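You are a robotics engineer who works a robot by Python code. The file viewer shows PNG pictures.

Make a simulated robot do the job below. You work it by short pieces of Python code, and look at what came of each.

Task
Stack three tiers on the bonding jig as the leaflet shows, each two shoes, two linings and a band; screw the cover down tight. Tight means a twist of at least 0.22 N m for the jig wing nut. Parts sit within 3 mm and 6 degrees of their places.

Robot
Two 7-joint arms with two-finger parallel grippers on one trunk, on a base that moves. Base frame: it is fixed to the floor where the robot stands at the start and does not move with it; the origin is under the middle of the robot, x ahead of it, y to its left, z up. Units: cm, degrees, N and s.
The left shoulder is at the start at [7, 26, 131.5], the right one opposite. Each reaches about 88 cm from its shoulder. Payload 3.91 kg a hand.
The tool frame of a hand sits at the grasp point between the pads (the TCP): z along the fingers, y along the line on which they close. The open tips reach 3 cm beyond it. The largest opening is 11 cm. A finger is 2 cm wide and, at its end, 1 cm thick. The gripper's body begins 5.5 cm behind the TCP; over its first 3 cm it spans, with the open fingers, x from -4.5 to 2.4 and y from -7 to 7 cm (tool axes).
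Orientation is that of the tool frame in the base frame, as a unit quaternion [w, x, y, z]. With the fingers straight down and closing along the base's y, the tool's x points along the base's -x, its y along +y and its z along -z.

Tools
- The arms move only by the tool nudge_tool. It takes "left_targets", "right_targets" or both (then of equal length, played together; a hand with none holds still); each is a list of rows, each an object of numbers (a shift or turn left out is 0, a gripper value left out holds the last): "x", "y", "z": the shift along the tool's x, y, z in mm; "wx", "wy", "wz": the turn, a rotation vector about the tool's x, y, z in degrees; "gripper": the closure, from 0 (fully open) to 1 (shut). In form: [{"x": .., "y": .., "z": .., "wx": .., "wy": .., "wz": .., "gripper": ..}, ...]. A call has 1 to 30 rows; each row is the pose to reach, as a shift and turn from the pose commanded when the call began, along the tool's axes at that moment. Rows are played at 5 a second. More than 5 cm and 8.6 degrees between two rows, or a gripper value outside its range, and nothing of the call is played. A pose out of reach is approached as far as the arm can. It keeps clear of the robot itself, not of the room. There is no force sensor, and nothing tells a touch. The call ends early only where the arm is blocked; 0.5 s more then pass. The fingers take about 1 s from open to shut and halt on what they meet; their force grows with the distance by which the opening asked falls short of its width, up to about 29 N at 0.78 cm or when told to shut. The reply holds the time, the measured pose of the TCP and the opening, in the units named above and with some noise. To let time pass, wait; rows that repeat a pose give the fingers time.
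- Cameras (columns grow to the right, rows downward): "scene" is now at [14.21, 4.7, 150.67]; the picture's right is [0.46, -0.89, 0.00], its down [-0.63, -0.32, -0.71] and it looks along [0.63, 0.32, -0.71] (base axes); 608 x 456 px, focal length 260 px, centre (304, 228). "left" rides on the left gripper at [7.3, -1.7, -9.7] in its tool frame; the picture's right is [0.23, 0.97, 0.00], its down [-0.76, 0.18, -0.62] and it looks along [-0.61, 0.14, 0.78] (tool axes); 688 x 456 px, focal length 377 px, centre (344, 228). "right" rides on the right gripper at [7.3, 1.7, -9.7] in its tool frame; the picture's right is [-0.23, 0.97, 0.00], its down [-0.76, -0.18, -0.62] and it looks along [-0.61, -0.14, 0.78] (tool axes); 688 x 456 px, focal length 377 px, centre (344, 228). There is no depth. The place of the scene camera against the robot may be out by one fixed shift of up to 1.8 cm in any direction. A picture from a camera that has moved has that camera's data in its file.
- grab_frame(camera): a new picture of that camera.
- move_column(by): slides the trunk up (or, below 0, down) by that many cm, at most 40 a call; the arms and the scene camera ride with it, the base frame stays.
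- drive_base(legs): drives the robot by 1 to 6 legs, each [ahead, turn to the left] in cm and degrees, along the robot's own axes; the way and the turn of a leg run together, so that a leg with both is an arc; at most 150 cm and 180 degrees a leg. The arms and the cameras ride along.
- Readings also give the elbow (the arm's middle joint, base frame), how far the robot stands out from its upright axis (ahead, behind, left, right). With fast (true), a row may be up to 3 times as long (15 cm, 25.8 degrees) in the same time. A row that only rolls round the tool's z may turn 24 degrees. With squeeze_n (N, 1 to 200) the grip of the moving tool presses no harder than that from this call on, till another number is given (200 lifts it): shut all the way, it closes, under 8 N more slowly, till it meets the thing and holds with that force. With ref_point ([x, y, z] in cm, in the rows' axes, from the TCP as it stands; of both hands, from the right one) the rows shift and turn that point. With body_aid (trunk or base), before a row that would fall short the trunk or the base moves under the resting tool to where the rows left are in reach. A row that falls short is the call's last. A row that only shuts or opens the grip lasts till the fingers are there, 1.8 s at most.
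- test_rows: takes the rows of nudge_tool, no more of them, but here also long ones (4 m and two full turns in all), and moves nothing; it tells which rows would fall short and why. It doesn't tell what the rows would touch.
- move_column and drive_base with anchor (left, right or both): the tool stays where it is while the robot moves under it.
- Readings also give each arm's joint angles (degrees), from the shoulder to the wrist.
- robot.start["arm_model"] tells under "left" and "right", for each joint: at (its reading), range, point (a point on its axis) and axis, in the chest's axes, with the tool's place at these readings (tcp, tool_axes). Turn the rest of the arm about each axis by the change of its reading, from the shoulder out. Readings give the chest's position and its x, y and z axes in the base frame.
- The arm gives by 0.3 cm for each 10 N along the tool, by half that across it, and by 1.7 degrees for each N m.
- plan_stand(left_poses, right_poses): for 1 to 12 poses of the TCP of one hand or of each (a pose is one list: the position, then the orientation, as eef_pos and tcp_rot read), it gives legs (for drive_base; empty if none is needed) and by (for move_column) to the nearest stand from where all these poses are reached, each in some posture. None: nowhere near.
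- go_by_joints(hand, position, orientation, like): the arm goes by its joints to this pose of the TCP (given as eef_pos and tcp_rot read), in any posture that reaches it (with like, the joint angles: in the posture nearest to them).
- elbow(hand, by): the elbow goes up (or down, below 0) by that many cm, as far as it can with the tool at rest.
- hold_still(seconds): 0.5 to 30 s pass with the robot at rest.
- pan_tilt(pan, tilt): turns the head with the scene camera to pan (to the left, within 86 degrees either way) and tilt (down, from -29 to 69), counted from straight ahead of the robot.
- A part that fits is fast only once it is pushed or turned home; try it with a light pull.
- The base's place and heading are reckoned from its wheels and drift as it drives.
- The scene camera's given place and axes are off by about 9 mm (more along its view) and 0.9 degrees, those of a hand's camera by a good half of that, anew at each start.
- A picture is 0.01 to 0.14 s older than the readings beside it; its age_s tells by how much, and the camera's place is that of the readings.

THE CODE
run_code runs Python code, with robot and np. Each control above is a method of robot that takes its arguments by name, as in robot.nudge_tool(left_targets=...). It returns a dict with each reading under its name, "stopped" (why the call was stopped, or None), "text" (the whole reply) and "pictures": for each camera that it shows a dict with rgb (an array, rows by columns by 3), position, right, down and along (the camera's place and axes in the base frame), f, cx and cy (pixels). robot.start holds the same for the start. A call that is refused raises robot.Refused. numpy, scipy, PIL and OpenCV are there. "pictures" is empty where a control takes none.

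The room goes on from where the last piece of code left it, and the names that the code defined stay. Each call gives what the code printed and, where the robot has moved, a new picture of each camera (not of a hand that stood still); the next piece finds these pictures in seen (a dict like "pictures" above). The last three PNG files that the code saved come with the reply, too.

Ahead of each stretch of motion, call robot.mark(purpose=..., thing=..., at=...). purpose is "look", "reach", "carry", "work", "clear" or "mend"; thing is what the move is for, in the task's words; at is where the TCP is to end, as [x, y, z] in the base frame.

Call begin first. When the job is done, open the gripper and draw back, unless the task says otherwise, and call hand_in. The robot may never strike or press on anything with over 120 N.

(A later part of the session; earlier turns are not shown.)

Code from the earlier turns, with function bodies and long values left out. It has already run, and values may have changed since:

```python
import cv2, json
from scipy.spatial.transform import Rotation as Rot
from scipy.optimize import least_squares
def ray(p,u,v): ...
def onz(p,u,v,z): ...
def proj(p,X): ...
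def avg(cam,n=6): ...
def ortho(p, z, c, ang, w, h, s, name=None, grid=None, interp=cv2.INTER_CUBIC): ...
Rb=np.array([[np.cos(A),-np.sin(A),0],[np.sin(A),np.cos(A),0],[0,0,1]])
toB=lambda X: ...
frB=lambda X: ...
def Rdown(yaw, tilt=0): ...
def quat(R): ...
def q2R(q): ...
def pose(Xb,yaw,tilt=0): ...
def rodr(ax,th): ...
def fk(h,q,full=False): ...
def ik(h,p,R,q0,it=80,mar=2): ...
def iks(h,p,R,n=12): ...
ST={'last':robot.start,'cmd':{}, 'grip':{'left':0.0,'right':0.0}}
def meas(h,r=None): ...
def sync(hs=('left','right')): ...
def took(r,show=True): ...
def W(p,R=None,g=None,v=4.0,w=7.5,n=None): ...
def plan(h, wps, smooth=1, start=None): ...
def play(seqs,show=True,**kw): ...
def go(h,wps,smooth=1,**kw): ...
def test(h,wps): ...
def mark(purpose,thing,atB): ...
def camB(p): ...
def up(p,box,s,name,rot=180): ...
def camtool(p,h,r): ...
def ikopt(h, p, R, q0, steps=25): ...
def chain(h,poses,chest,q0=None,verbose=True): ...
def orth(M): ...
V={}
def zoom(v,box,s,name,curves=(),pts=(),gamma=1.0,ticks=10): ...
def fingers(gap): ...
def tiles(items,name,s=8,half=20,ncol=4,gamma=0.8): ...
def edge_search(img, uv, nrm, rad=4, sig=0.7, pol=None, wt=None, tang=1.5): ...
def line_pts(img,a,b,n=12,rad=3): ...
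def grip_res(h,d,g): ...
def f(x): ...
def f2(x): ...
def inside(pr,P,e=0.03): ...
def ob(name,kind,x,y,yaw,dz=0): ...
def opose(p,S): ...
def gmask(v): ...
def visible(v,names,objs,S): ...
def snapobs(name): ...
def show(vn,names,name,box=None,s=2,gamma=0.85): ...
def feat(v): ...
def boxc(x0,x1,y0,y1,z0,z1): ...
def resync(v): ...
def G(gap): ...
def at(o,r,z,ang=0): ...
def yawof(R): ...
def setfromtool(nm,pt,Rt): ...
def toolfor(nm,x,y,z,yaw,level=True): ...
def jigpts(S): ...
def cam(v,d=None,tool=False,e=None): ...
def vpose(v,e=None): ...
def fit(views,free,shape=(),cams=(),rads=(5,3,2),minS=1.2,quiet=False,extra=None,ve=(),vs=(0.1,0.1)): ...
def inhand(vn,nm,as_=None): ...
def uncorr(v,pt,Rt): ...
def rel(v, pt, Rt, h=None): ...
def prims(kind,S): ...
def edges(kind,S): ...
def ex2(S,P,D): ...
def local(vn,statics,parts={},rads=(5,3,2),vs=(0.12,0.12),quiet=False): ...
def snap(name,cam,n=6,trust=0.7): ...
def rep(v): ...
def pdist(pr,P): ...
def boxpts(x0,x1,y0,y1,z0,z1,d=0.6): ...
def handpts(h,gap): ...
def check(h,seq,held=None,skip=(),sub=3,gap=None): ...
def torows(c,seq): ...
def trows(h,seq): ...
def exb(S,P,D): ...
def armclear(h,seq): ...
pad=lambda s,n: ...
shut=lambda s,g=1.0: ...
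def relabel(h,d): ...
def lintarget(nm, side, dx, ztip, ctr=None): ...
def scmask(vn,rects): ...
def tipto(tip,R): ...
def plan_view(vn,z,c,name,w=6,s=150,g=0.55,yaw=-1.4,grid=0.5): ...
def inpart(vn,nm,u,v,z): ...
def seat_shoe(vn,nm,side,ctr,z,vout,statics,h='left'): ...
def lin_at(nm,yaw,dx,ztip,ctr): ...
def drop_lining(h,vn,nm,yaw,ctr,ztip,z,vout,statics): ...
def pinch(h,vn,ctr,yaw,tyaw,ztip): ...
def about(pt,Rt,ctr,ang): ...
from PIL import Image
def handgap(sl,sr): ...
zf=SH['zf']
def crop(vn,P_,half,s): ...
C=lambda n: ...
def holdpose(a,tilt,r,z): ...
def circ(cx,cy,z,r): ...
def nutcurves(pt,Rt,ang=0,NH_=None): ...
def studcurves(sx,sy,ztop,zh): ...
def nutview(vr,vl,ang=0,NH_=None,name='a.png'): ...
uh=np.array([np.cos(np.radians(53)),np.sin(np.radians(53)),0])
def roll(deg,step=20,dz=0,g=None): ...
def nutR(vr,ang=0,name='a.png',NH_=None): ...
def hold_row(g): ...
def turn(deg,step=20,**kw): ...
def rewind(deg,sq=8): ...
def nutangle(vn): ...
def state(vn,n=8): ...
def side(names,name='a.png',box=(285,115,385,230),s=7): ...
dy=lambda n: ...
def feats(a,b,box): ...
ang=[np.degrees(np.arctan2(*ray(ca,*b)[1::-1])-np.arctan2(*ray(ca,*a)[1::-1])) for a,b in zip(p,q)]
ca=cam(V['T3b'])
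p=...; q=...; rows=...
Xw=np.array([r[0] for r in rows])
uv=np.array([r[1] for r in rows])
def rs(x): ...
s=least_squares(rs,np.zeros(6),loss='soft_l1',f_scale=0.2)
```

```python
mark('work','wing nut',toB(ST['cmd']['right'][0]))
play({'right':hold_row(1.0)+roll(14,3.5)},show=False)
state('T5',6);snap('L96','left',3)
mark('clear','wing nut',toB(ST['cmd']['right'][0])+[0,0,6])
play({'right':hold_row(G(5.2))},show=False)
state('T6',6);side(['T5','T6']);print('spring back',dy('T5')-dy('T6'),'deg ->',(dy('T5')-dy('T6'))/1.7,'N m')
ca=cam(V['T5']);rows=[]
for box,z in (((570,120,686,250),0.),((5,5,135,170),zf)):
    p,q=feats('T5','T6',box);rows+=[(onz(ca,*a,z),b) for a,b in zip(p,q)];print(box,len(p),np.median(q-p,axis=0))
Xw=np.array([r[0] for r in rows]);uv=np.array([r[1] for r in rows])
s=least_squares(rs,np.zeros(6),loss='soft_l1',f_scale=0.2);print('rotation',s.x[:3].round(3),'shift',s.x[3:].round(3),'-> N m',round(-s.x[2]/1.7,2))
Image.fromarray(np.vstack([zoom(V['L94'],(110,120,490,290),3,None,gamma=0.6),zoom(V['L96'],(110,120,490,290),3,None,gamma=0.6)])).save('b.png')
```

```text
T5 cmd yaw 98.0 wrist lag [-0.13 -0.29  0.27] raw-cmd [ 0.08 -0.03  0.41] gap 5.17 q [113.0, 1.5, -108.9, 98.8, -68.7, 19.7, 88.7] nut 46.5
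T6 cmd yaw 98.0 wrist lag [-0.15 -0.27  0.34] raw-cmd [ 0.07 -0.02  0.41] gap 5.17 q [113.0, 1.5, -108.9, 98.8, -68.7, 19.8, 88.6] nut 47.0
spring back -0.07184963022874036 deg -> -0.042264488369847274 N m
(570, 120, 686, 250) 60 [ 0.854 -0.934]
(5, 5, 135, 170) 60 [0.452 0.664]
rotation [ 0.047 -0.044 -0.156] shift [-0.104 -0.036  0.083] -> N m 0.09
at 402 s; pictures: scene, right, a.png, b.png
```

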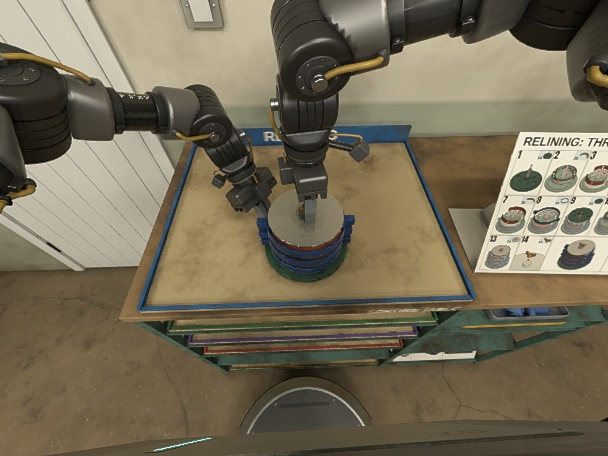

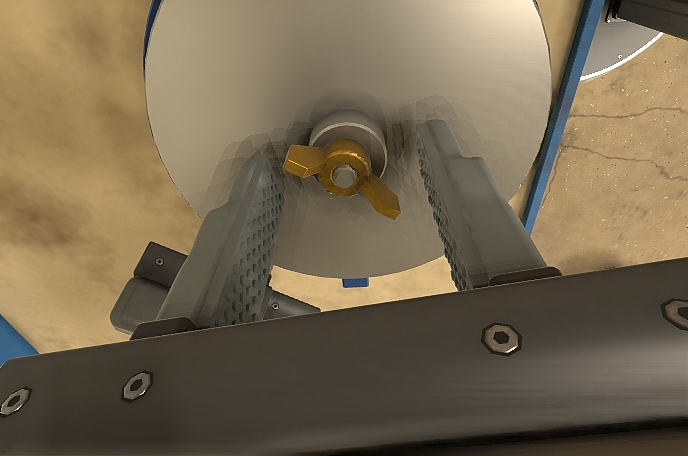

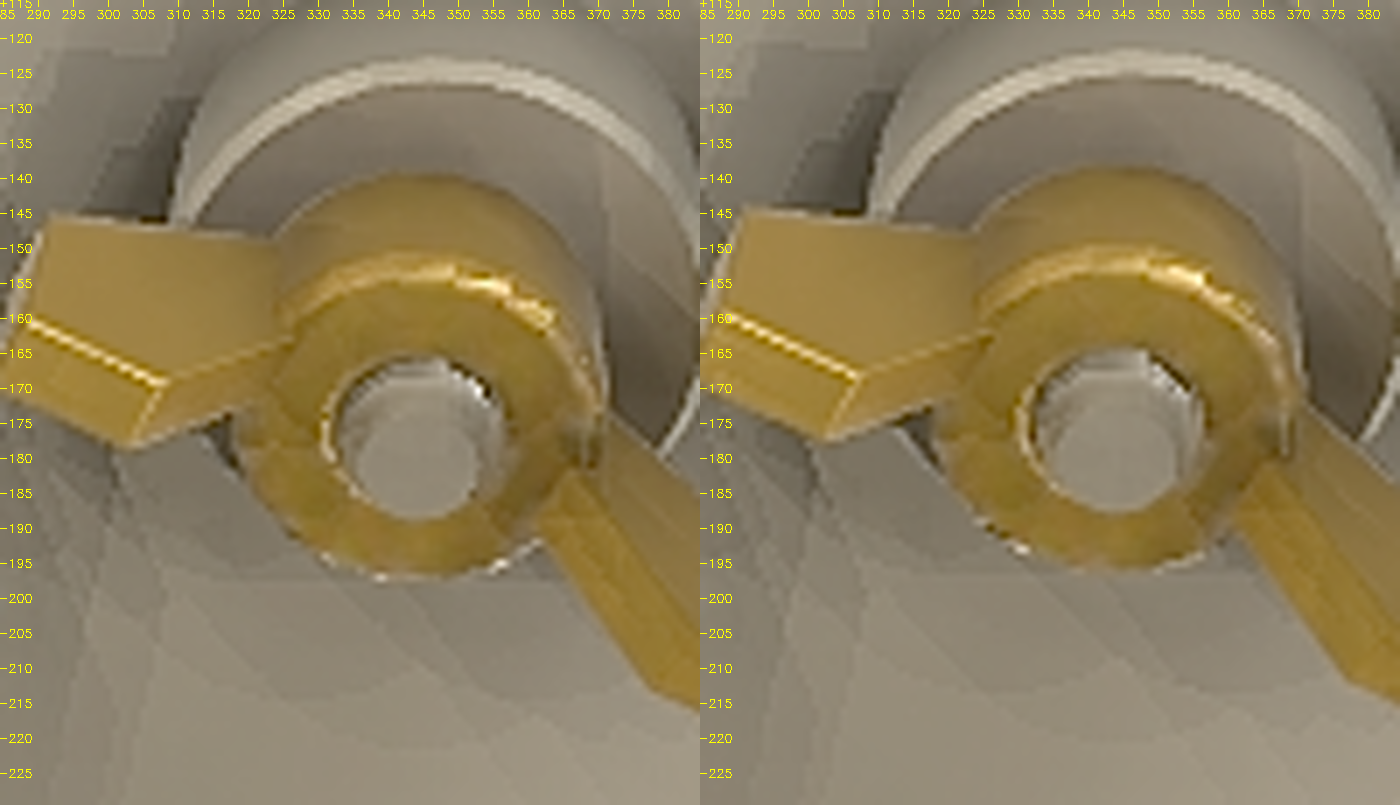

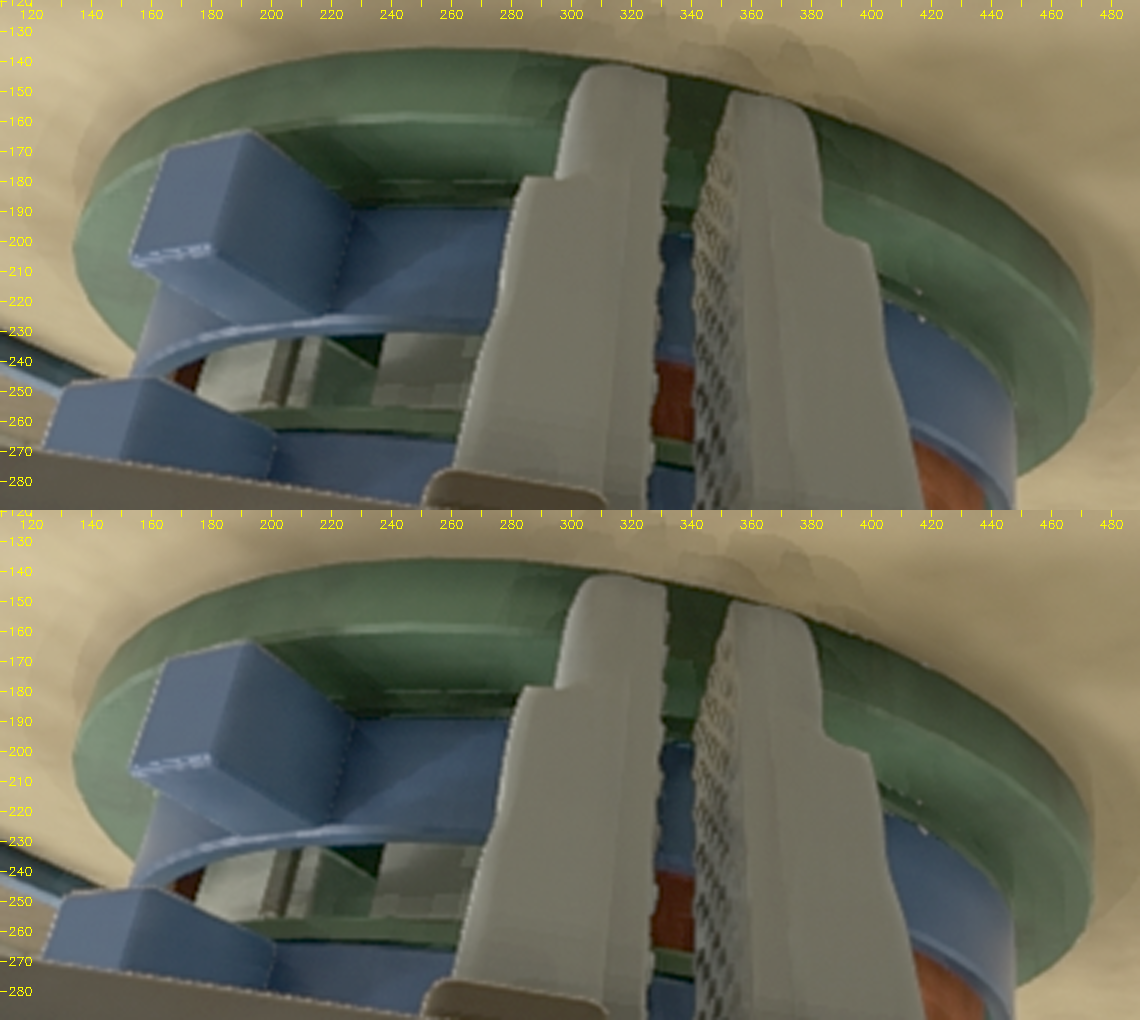

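```python
mark('mend','wing nut',toB(ST['cmd']['right'][0]))
play({'right':shut(roll(-15,15,g=G(4.4)))},show=False);print('gap',ST['last']['right_finger_gap']);assert ST['last']['right_finger_gap']<1.95
mark('work','wing nut',toB(ST['cmd']['right'][0]))
sq=roll(17,3.4,g=1.0);play({'right':sq+sq[-1:]},show=False)
state('T7',6);snap('L97','left',3)
Image.fromarray(np.vstack([zoom(V['L94'],(110,120,490,290),3,None,gamma=0.6),zoom(V['L97'],(110,120,490,290),3,None,gamma=0.6)])).save('b.png');side(['T3b','T7'])
```

```text
gap 1.75
T7 cmd yaw 96.0 wrist lag [-0.04 -0.36  1.31] raw-cmd [0.28 0.05 0.34] gap 1.81 q [113.3, 1.5, -109.2, 98.8, -68.3, 20.0, 89.5] nut 31.5
at 404 s; pictures: scene, right, b.png, a.png
```

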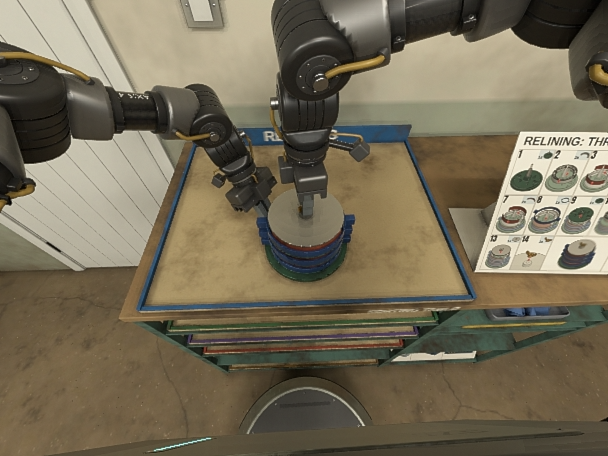

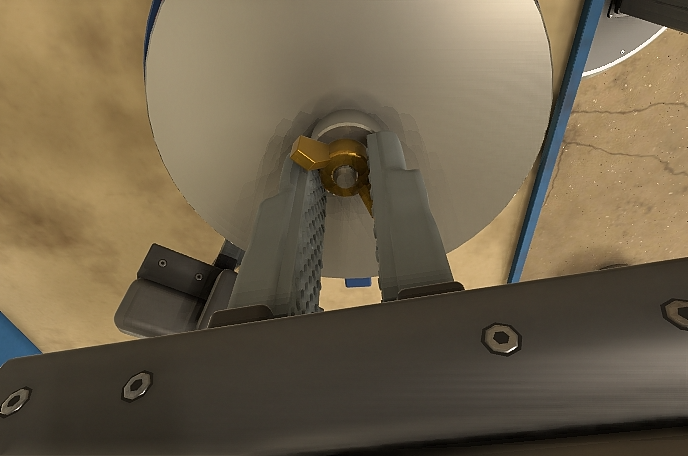

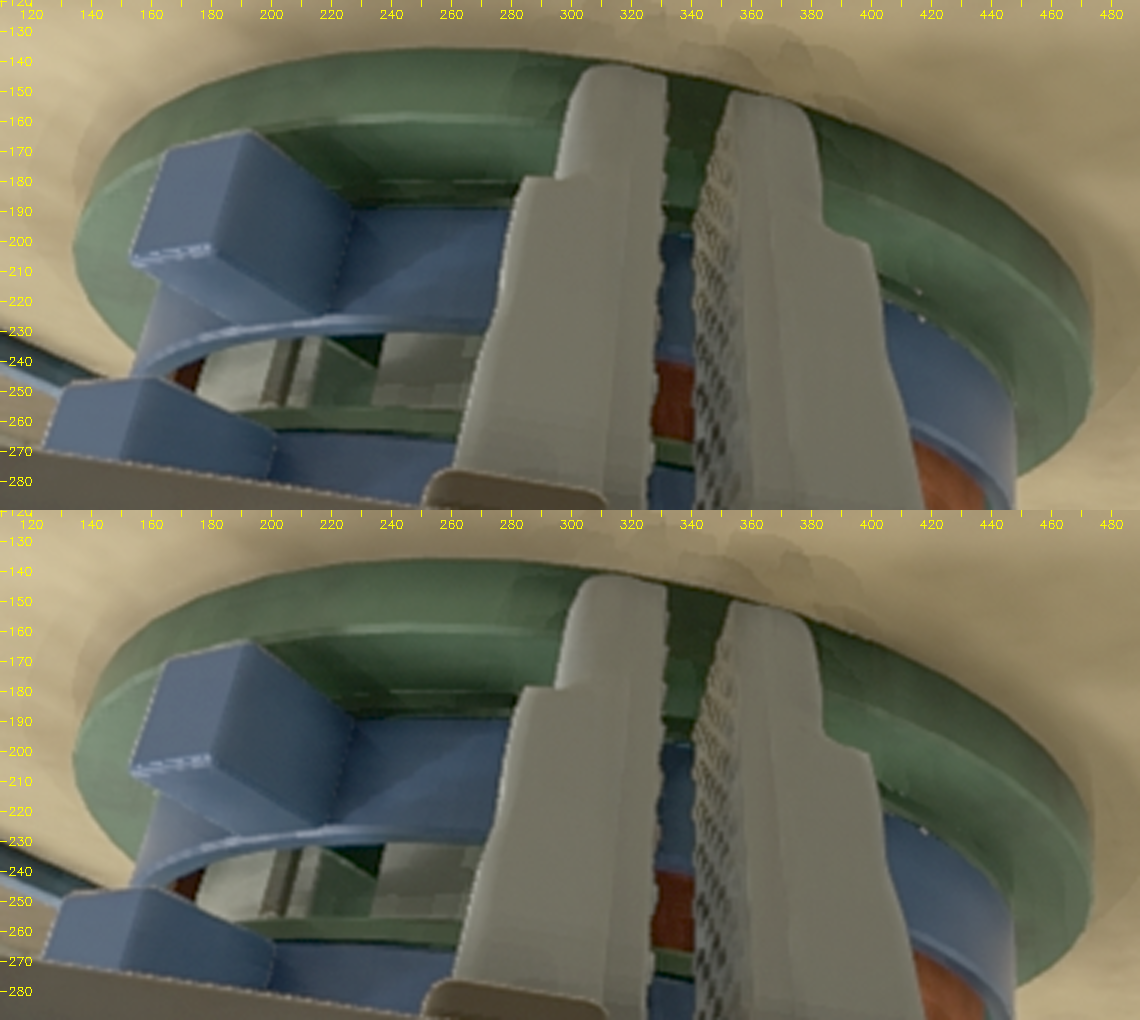

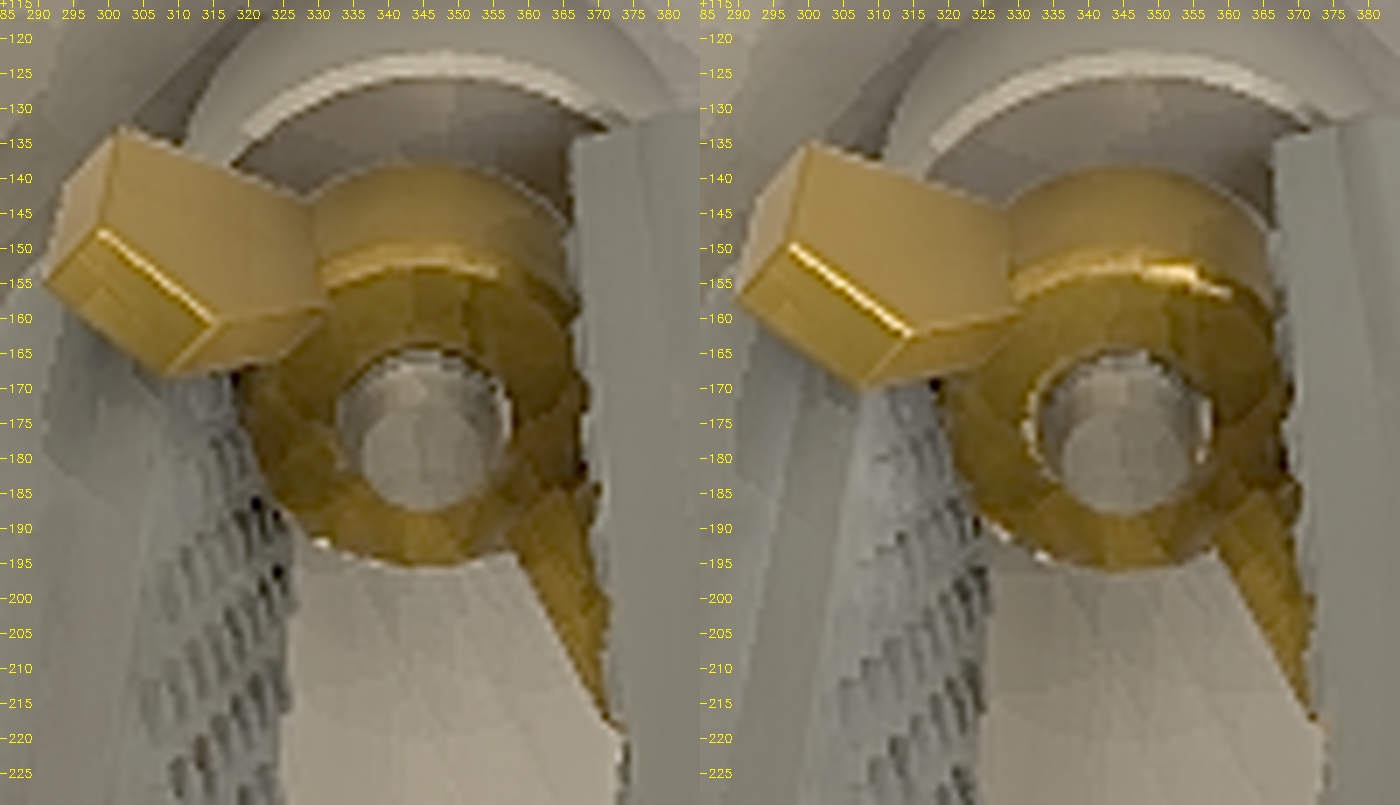

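```python
mark('clear','wing nut',[72.45,-2.41,105.5])
play({'right':hold_row(G(5.2))},show=False)
state('T8')
print('lag T7 %.2f T8 %.2f -> %.2f Nm'%(dy('T7'),dy('T8'),abs(dy('T7')-dy('T8'))/1.7))
pl=toB(ST['cmd']['left'][0]);Rl=Rb.T@ST['cmd']['left'][1]
pr=toB(ST['cmd']['right'][0]);Rr=Rb.T@ST['cmd']['right'][1]
Pw,Rw=holdpose(55,40,16.5,102.5)
print(pl,Pw,pr)
sl=plan('left',[W(pl+0.5*uh+[0,0,1.3],v=1.0),W(pl+3*uh+[0,0,4.5],v=2),W(Pw,Rw,G(7.6),v=3)])
sr=plan('right',[W(pr+[0,0,5.0],v=2.0),W([70,-16,114],g=G(7.6),v=3.5)])
check('left',sl);check('right',sr);trows('left',sl);trows('right',sr);handgap(sl,sr)
```

```text
T8 cmd yaw 96.0 wrist lag [-0.18 -0.31 -0.15] raw-cmd [0.13 0.17 0.31] gap 5.17 q [113.2, 1.6, -109.0, 98.7, -68.5, 19.9, 91.0] nut 36.0
lag T7 1.31 T8 -0.15 -> 0.86 Nm
[79.215  6.462 92.245] [ 83.13   12.726 104.798] [ 72.45   -2.407 105.486]
rows 8 fing-jig -0.09@1; fing-floor 0.34@1; fing-b1 0.54@1; fing-l4 1.11@1
rows 8 fing-cov 1.31@1
every row is in reach
every row is in reach
hand gap (7.9, 0)
at 405 s; pictures: scene, right
```

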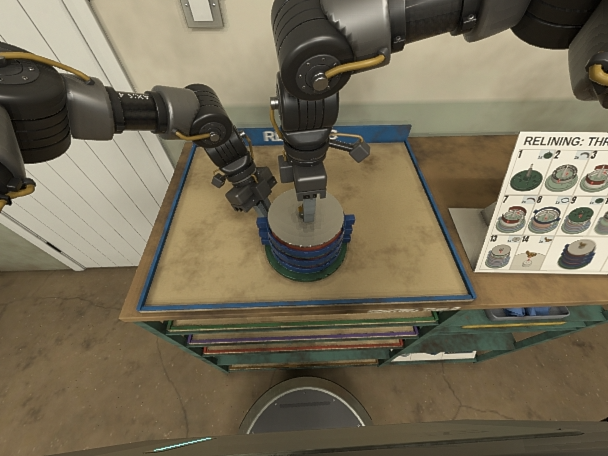

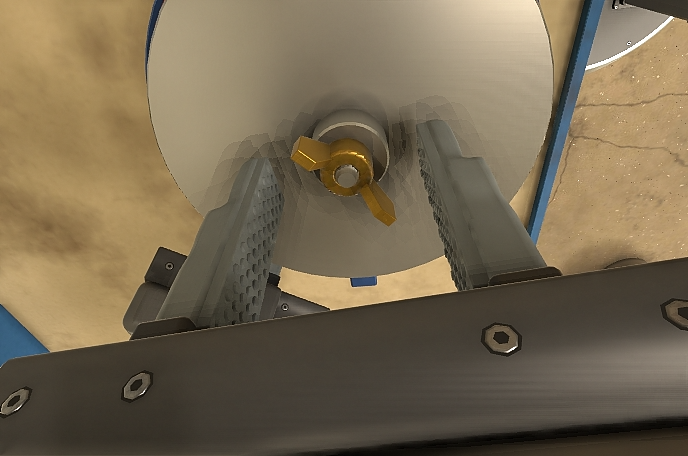

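```python
from PIL import Image
names=[n for n in V if n.startswith('T')]
print(names)
for n in names:
    try: print(n,'cmd yaw %.1f'%yawof(V[n]['cmd'][1]),'lag %.2f'%dy(n),'gap',V[n]['gap'],'nut',nutangle(n))
    except Exception as e: print(n,e)
ims=[Image.fromarray(np.asarray(V[n]['rgb']).astype(np.uint8)[70:290,230:470]).resize((480,440),Image.LANCZOS) for n in ['T5','T6','T7','T8'] if n in V]
M=Image.new('RGB',(960,880))
for i,im in enumerate(ims): M.paste(im,((i%2)*480,(i//2)*440))
M.save('cmp.png')
```

```text
['T0', 'T1', 'T2', 'T3', 'T3b', 'T4', 'T5', 'T6', 'T7', 'T8']
T0 cmd yaw 142.0 lag -0.01 gap 1.78 nut 25.5
T1 cmd yaw 132.0 lag 0.39 gap 1.72 nut 26.5
T2 cmd yaw 120.0 lag 0.63 gap 1.77 nut 29.0
T3 cmd yaw 112.0 lag 0.77 gap 1.77 nut 30.0
T3b cmd yaw 112.0 lag 0.77 gap 1.77 nut 30.0
T4 cmd yaw 112.0 lag 0.24 gap 5.15 nut 33.0
T5 cmd yaw 98.0 lag 0.27 gap 5.17 nut 46.5
T6 cmd yaw 98.0 lag 0.34 gap 5.17 nut 47.0
T7 cmd yaw 96.0 lag 1.31 gap 1.81 nut 31.5
T8 cmd yaw 96.0 lag -0.15 gap 5.17 nut 36.0
at 405 s; pictures: cmp.png
```

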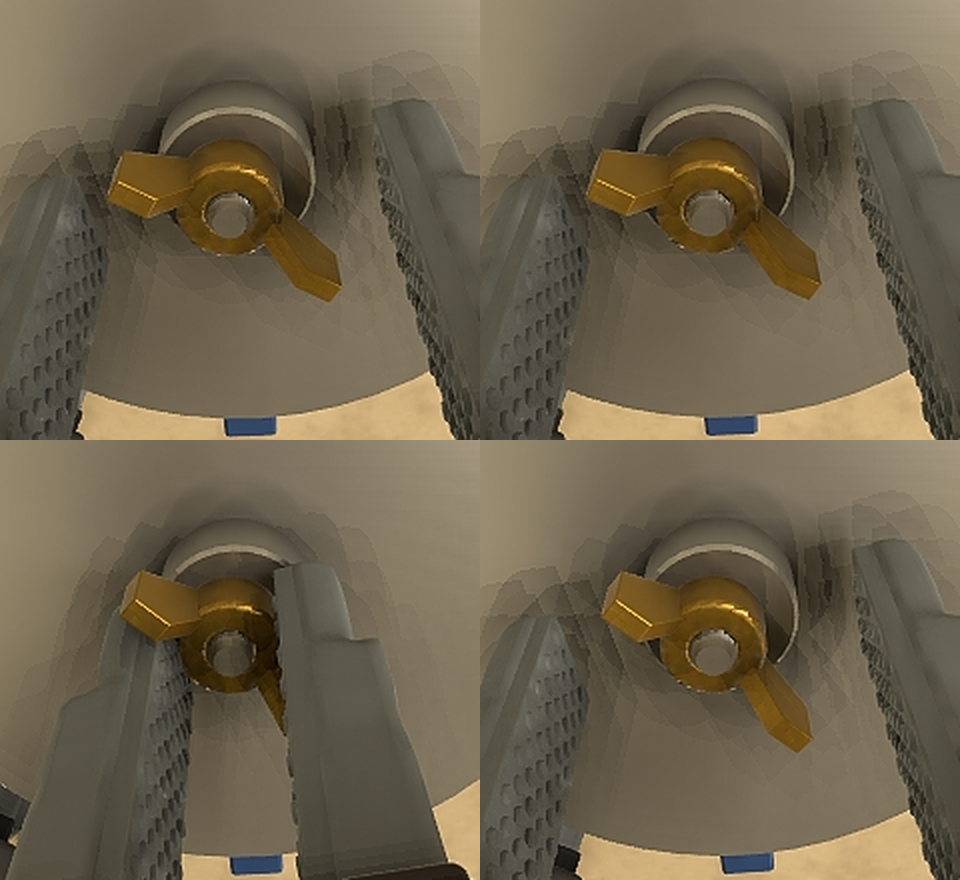

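```python
mark('clear','wing nut and bonding jig',[70,-16,114])
play({'left':sl,'right':sr})
for n,c in (('S60','scene'),('L99','left'),('R99','right')):
    snap(n,c,8)
def crop(n,box,s,fn):
    im=Image.fromarray(np.asarray(V[n]['rgb']).astype(np.uint8)).crop(box);im=im.resize((im.width*s,im.height*s),Image.LANCZOS);im.save(fn)
crop('S60',(235,175,375,300),6,'s60.png')
crop('L99',(0,0,688,456),2,'l99.png')
crop('S60',(465,125,608,285),6,'leaf.png')
```

```text
t 407.9 stopped None
  left B [ 83.064  12.889 104.8  ] gap 7.63 err [-0.066  0.164  0.002] [ 0.207 -0.081 -0.063] q [104.4, 19.3, -121.7, 68.1, -51.2, 60.1, 27.3]
  right B [ 70.251 -15.668 113.91 ] gap 7.6 err [ 0.251  0.332 -0.09 ] [ 0.042 -0.253 -0.101] q [126.6, 21.9, -110.6, 116.0, -69.5, 27.5, 86.8]
  chest [ 24.586  -0.416 124.84 ]
at 408 s; pictures: scene, right, left, s60.png, l99.png, leaf.png
```

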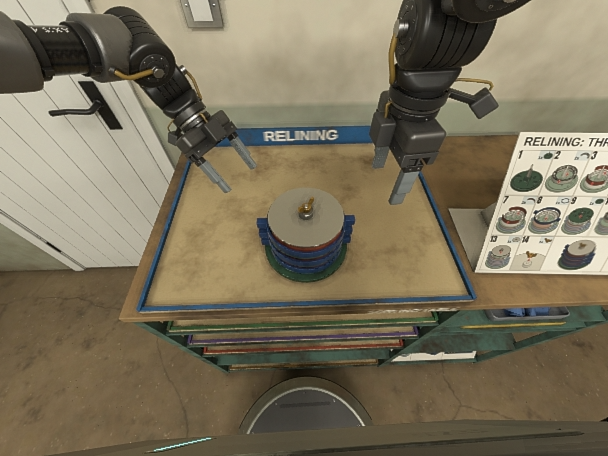

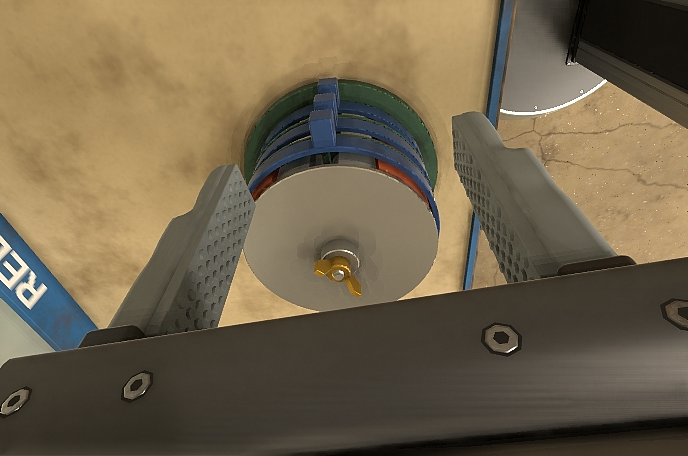

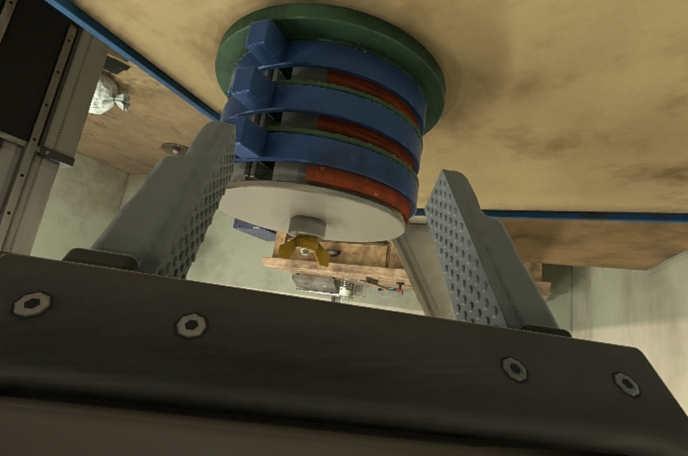

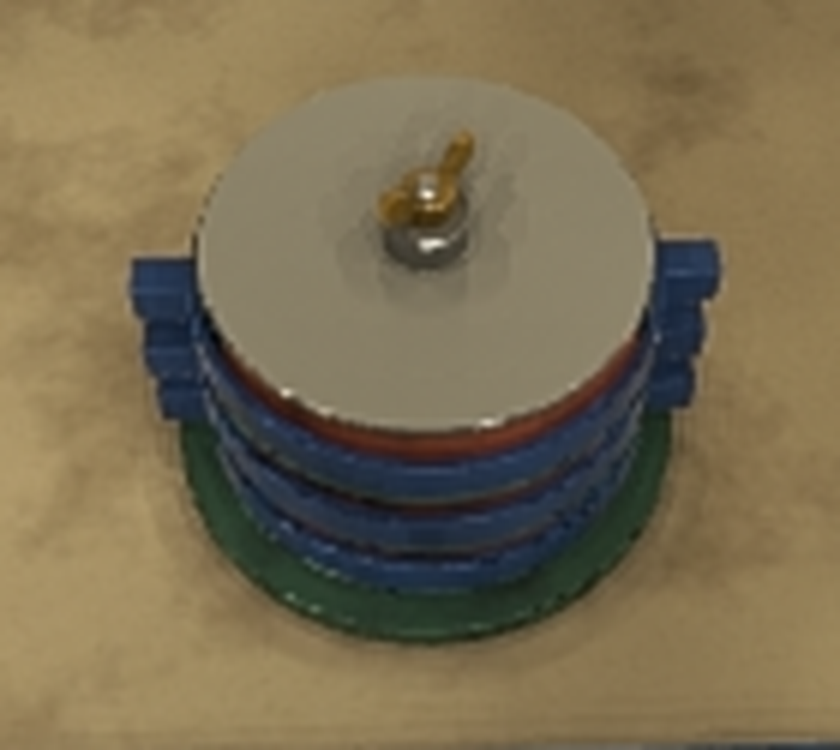

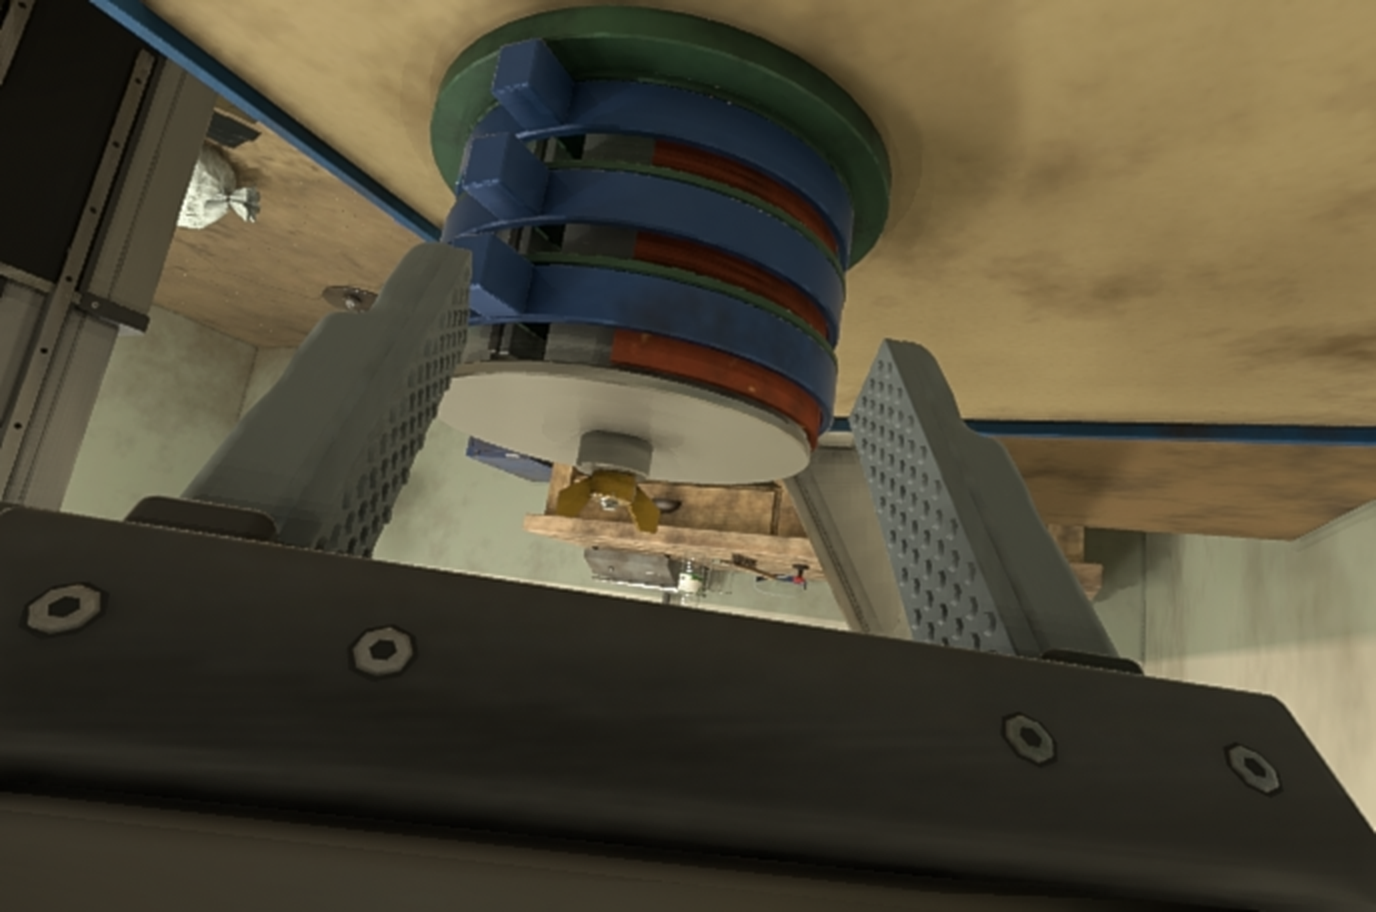

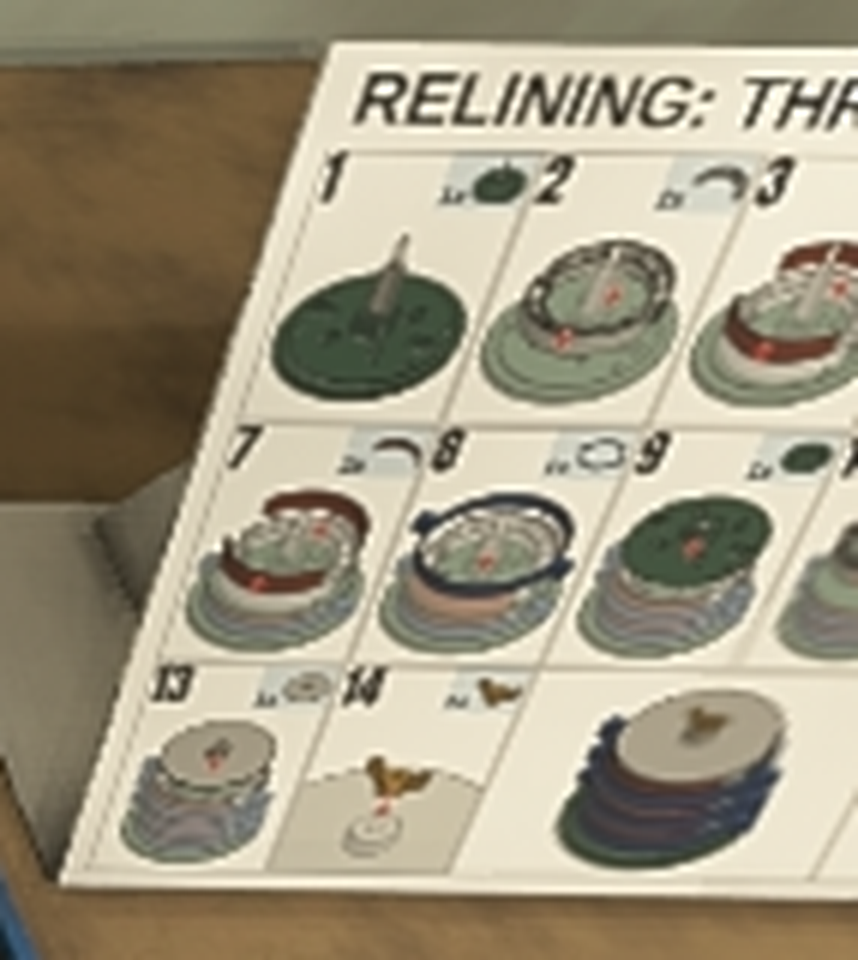

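Request:
hand_in()

```text
Handed in.
```

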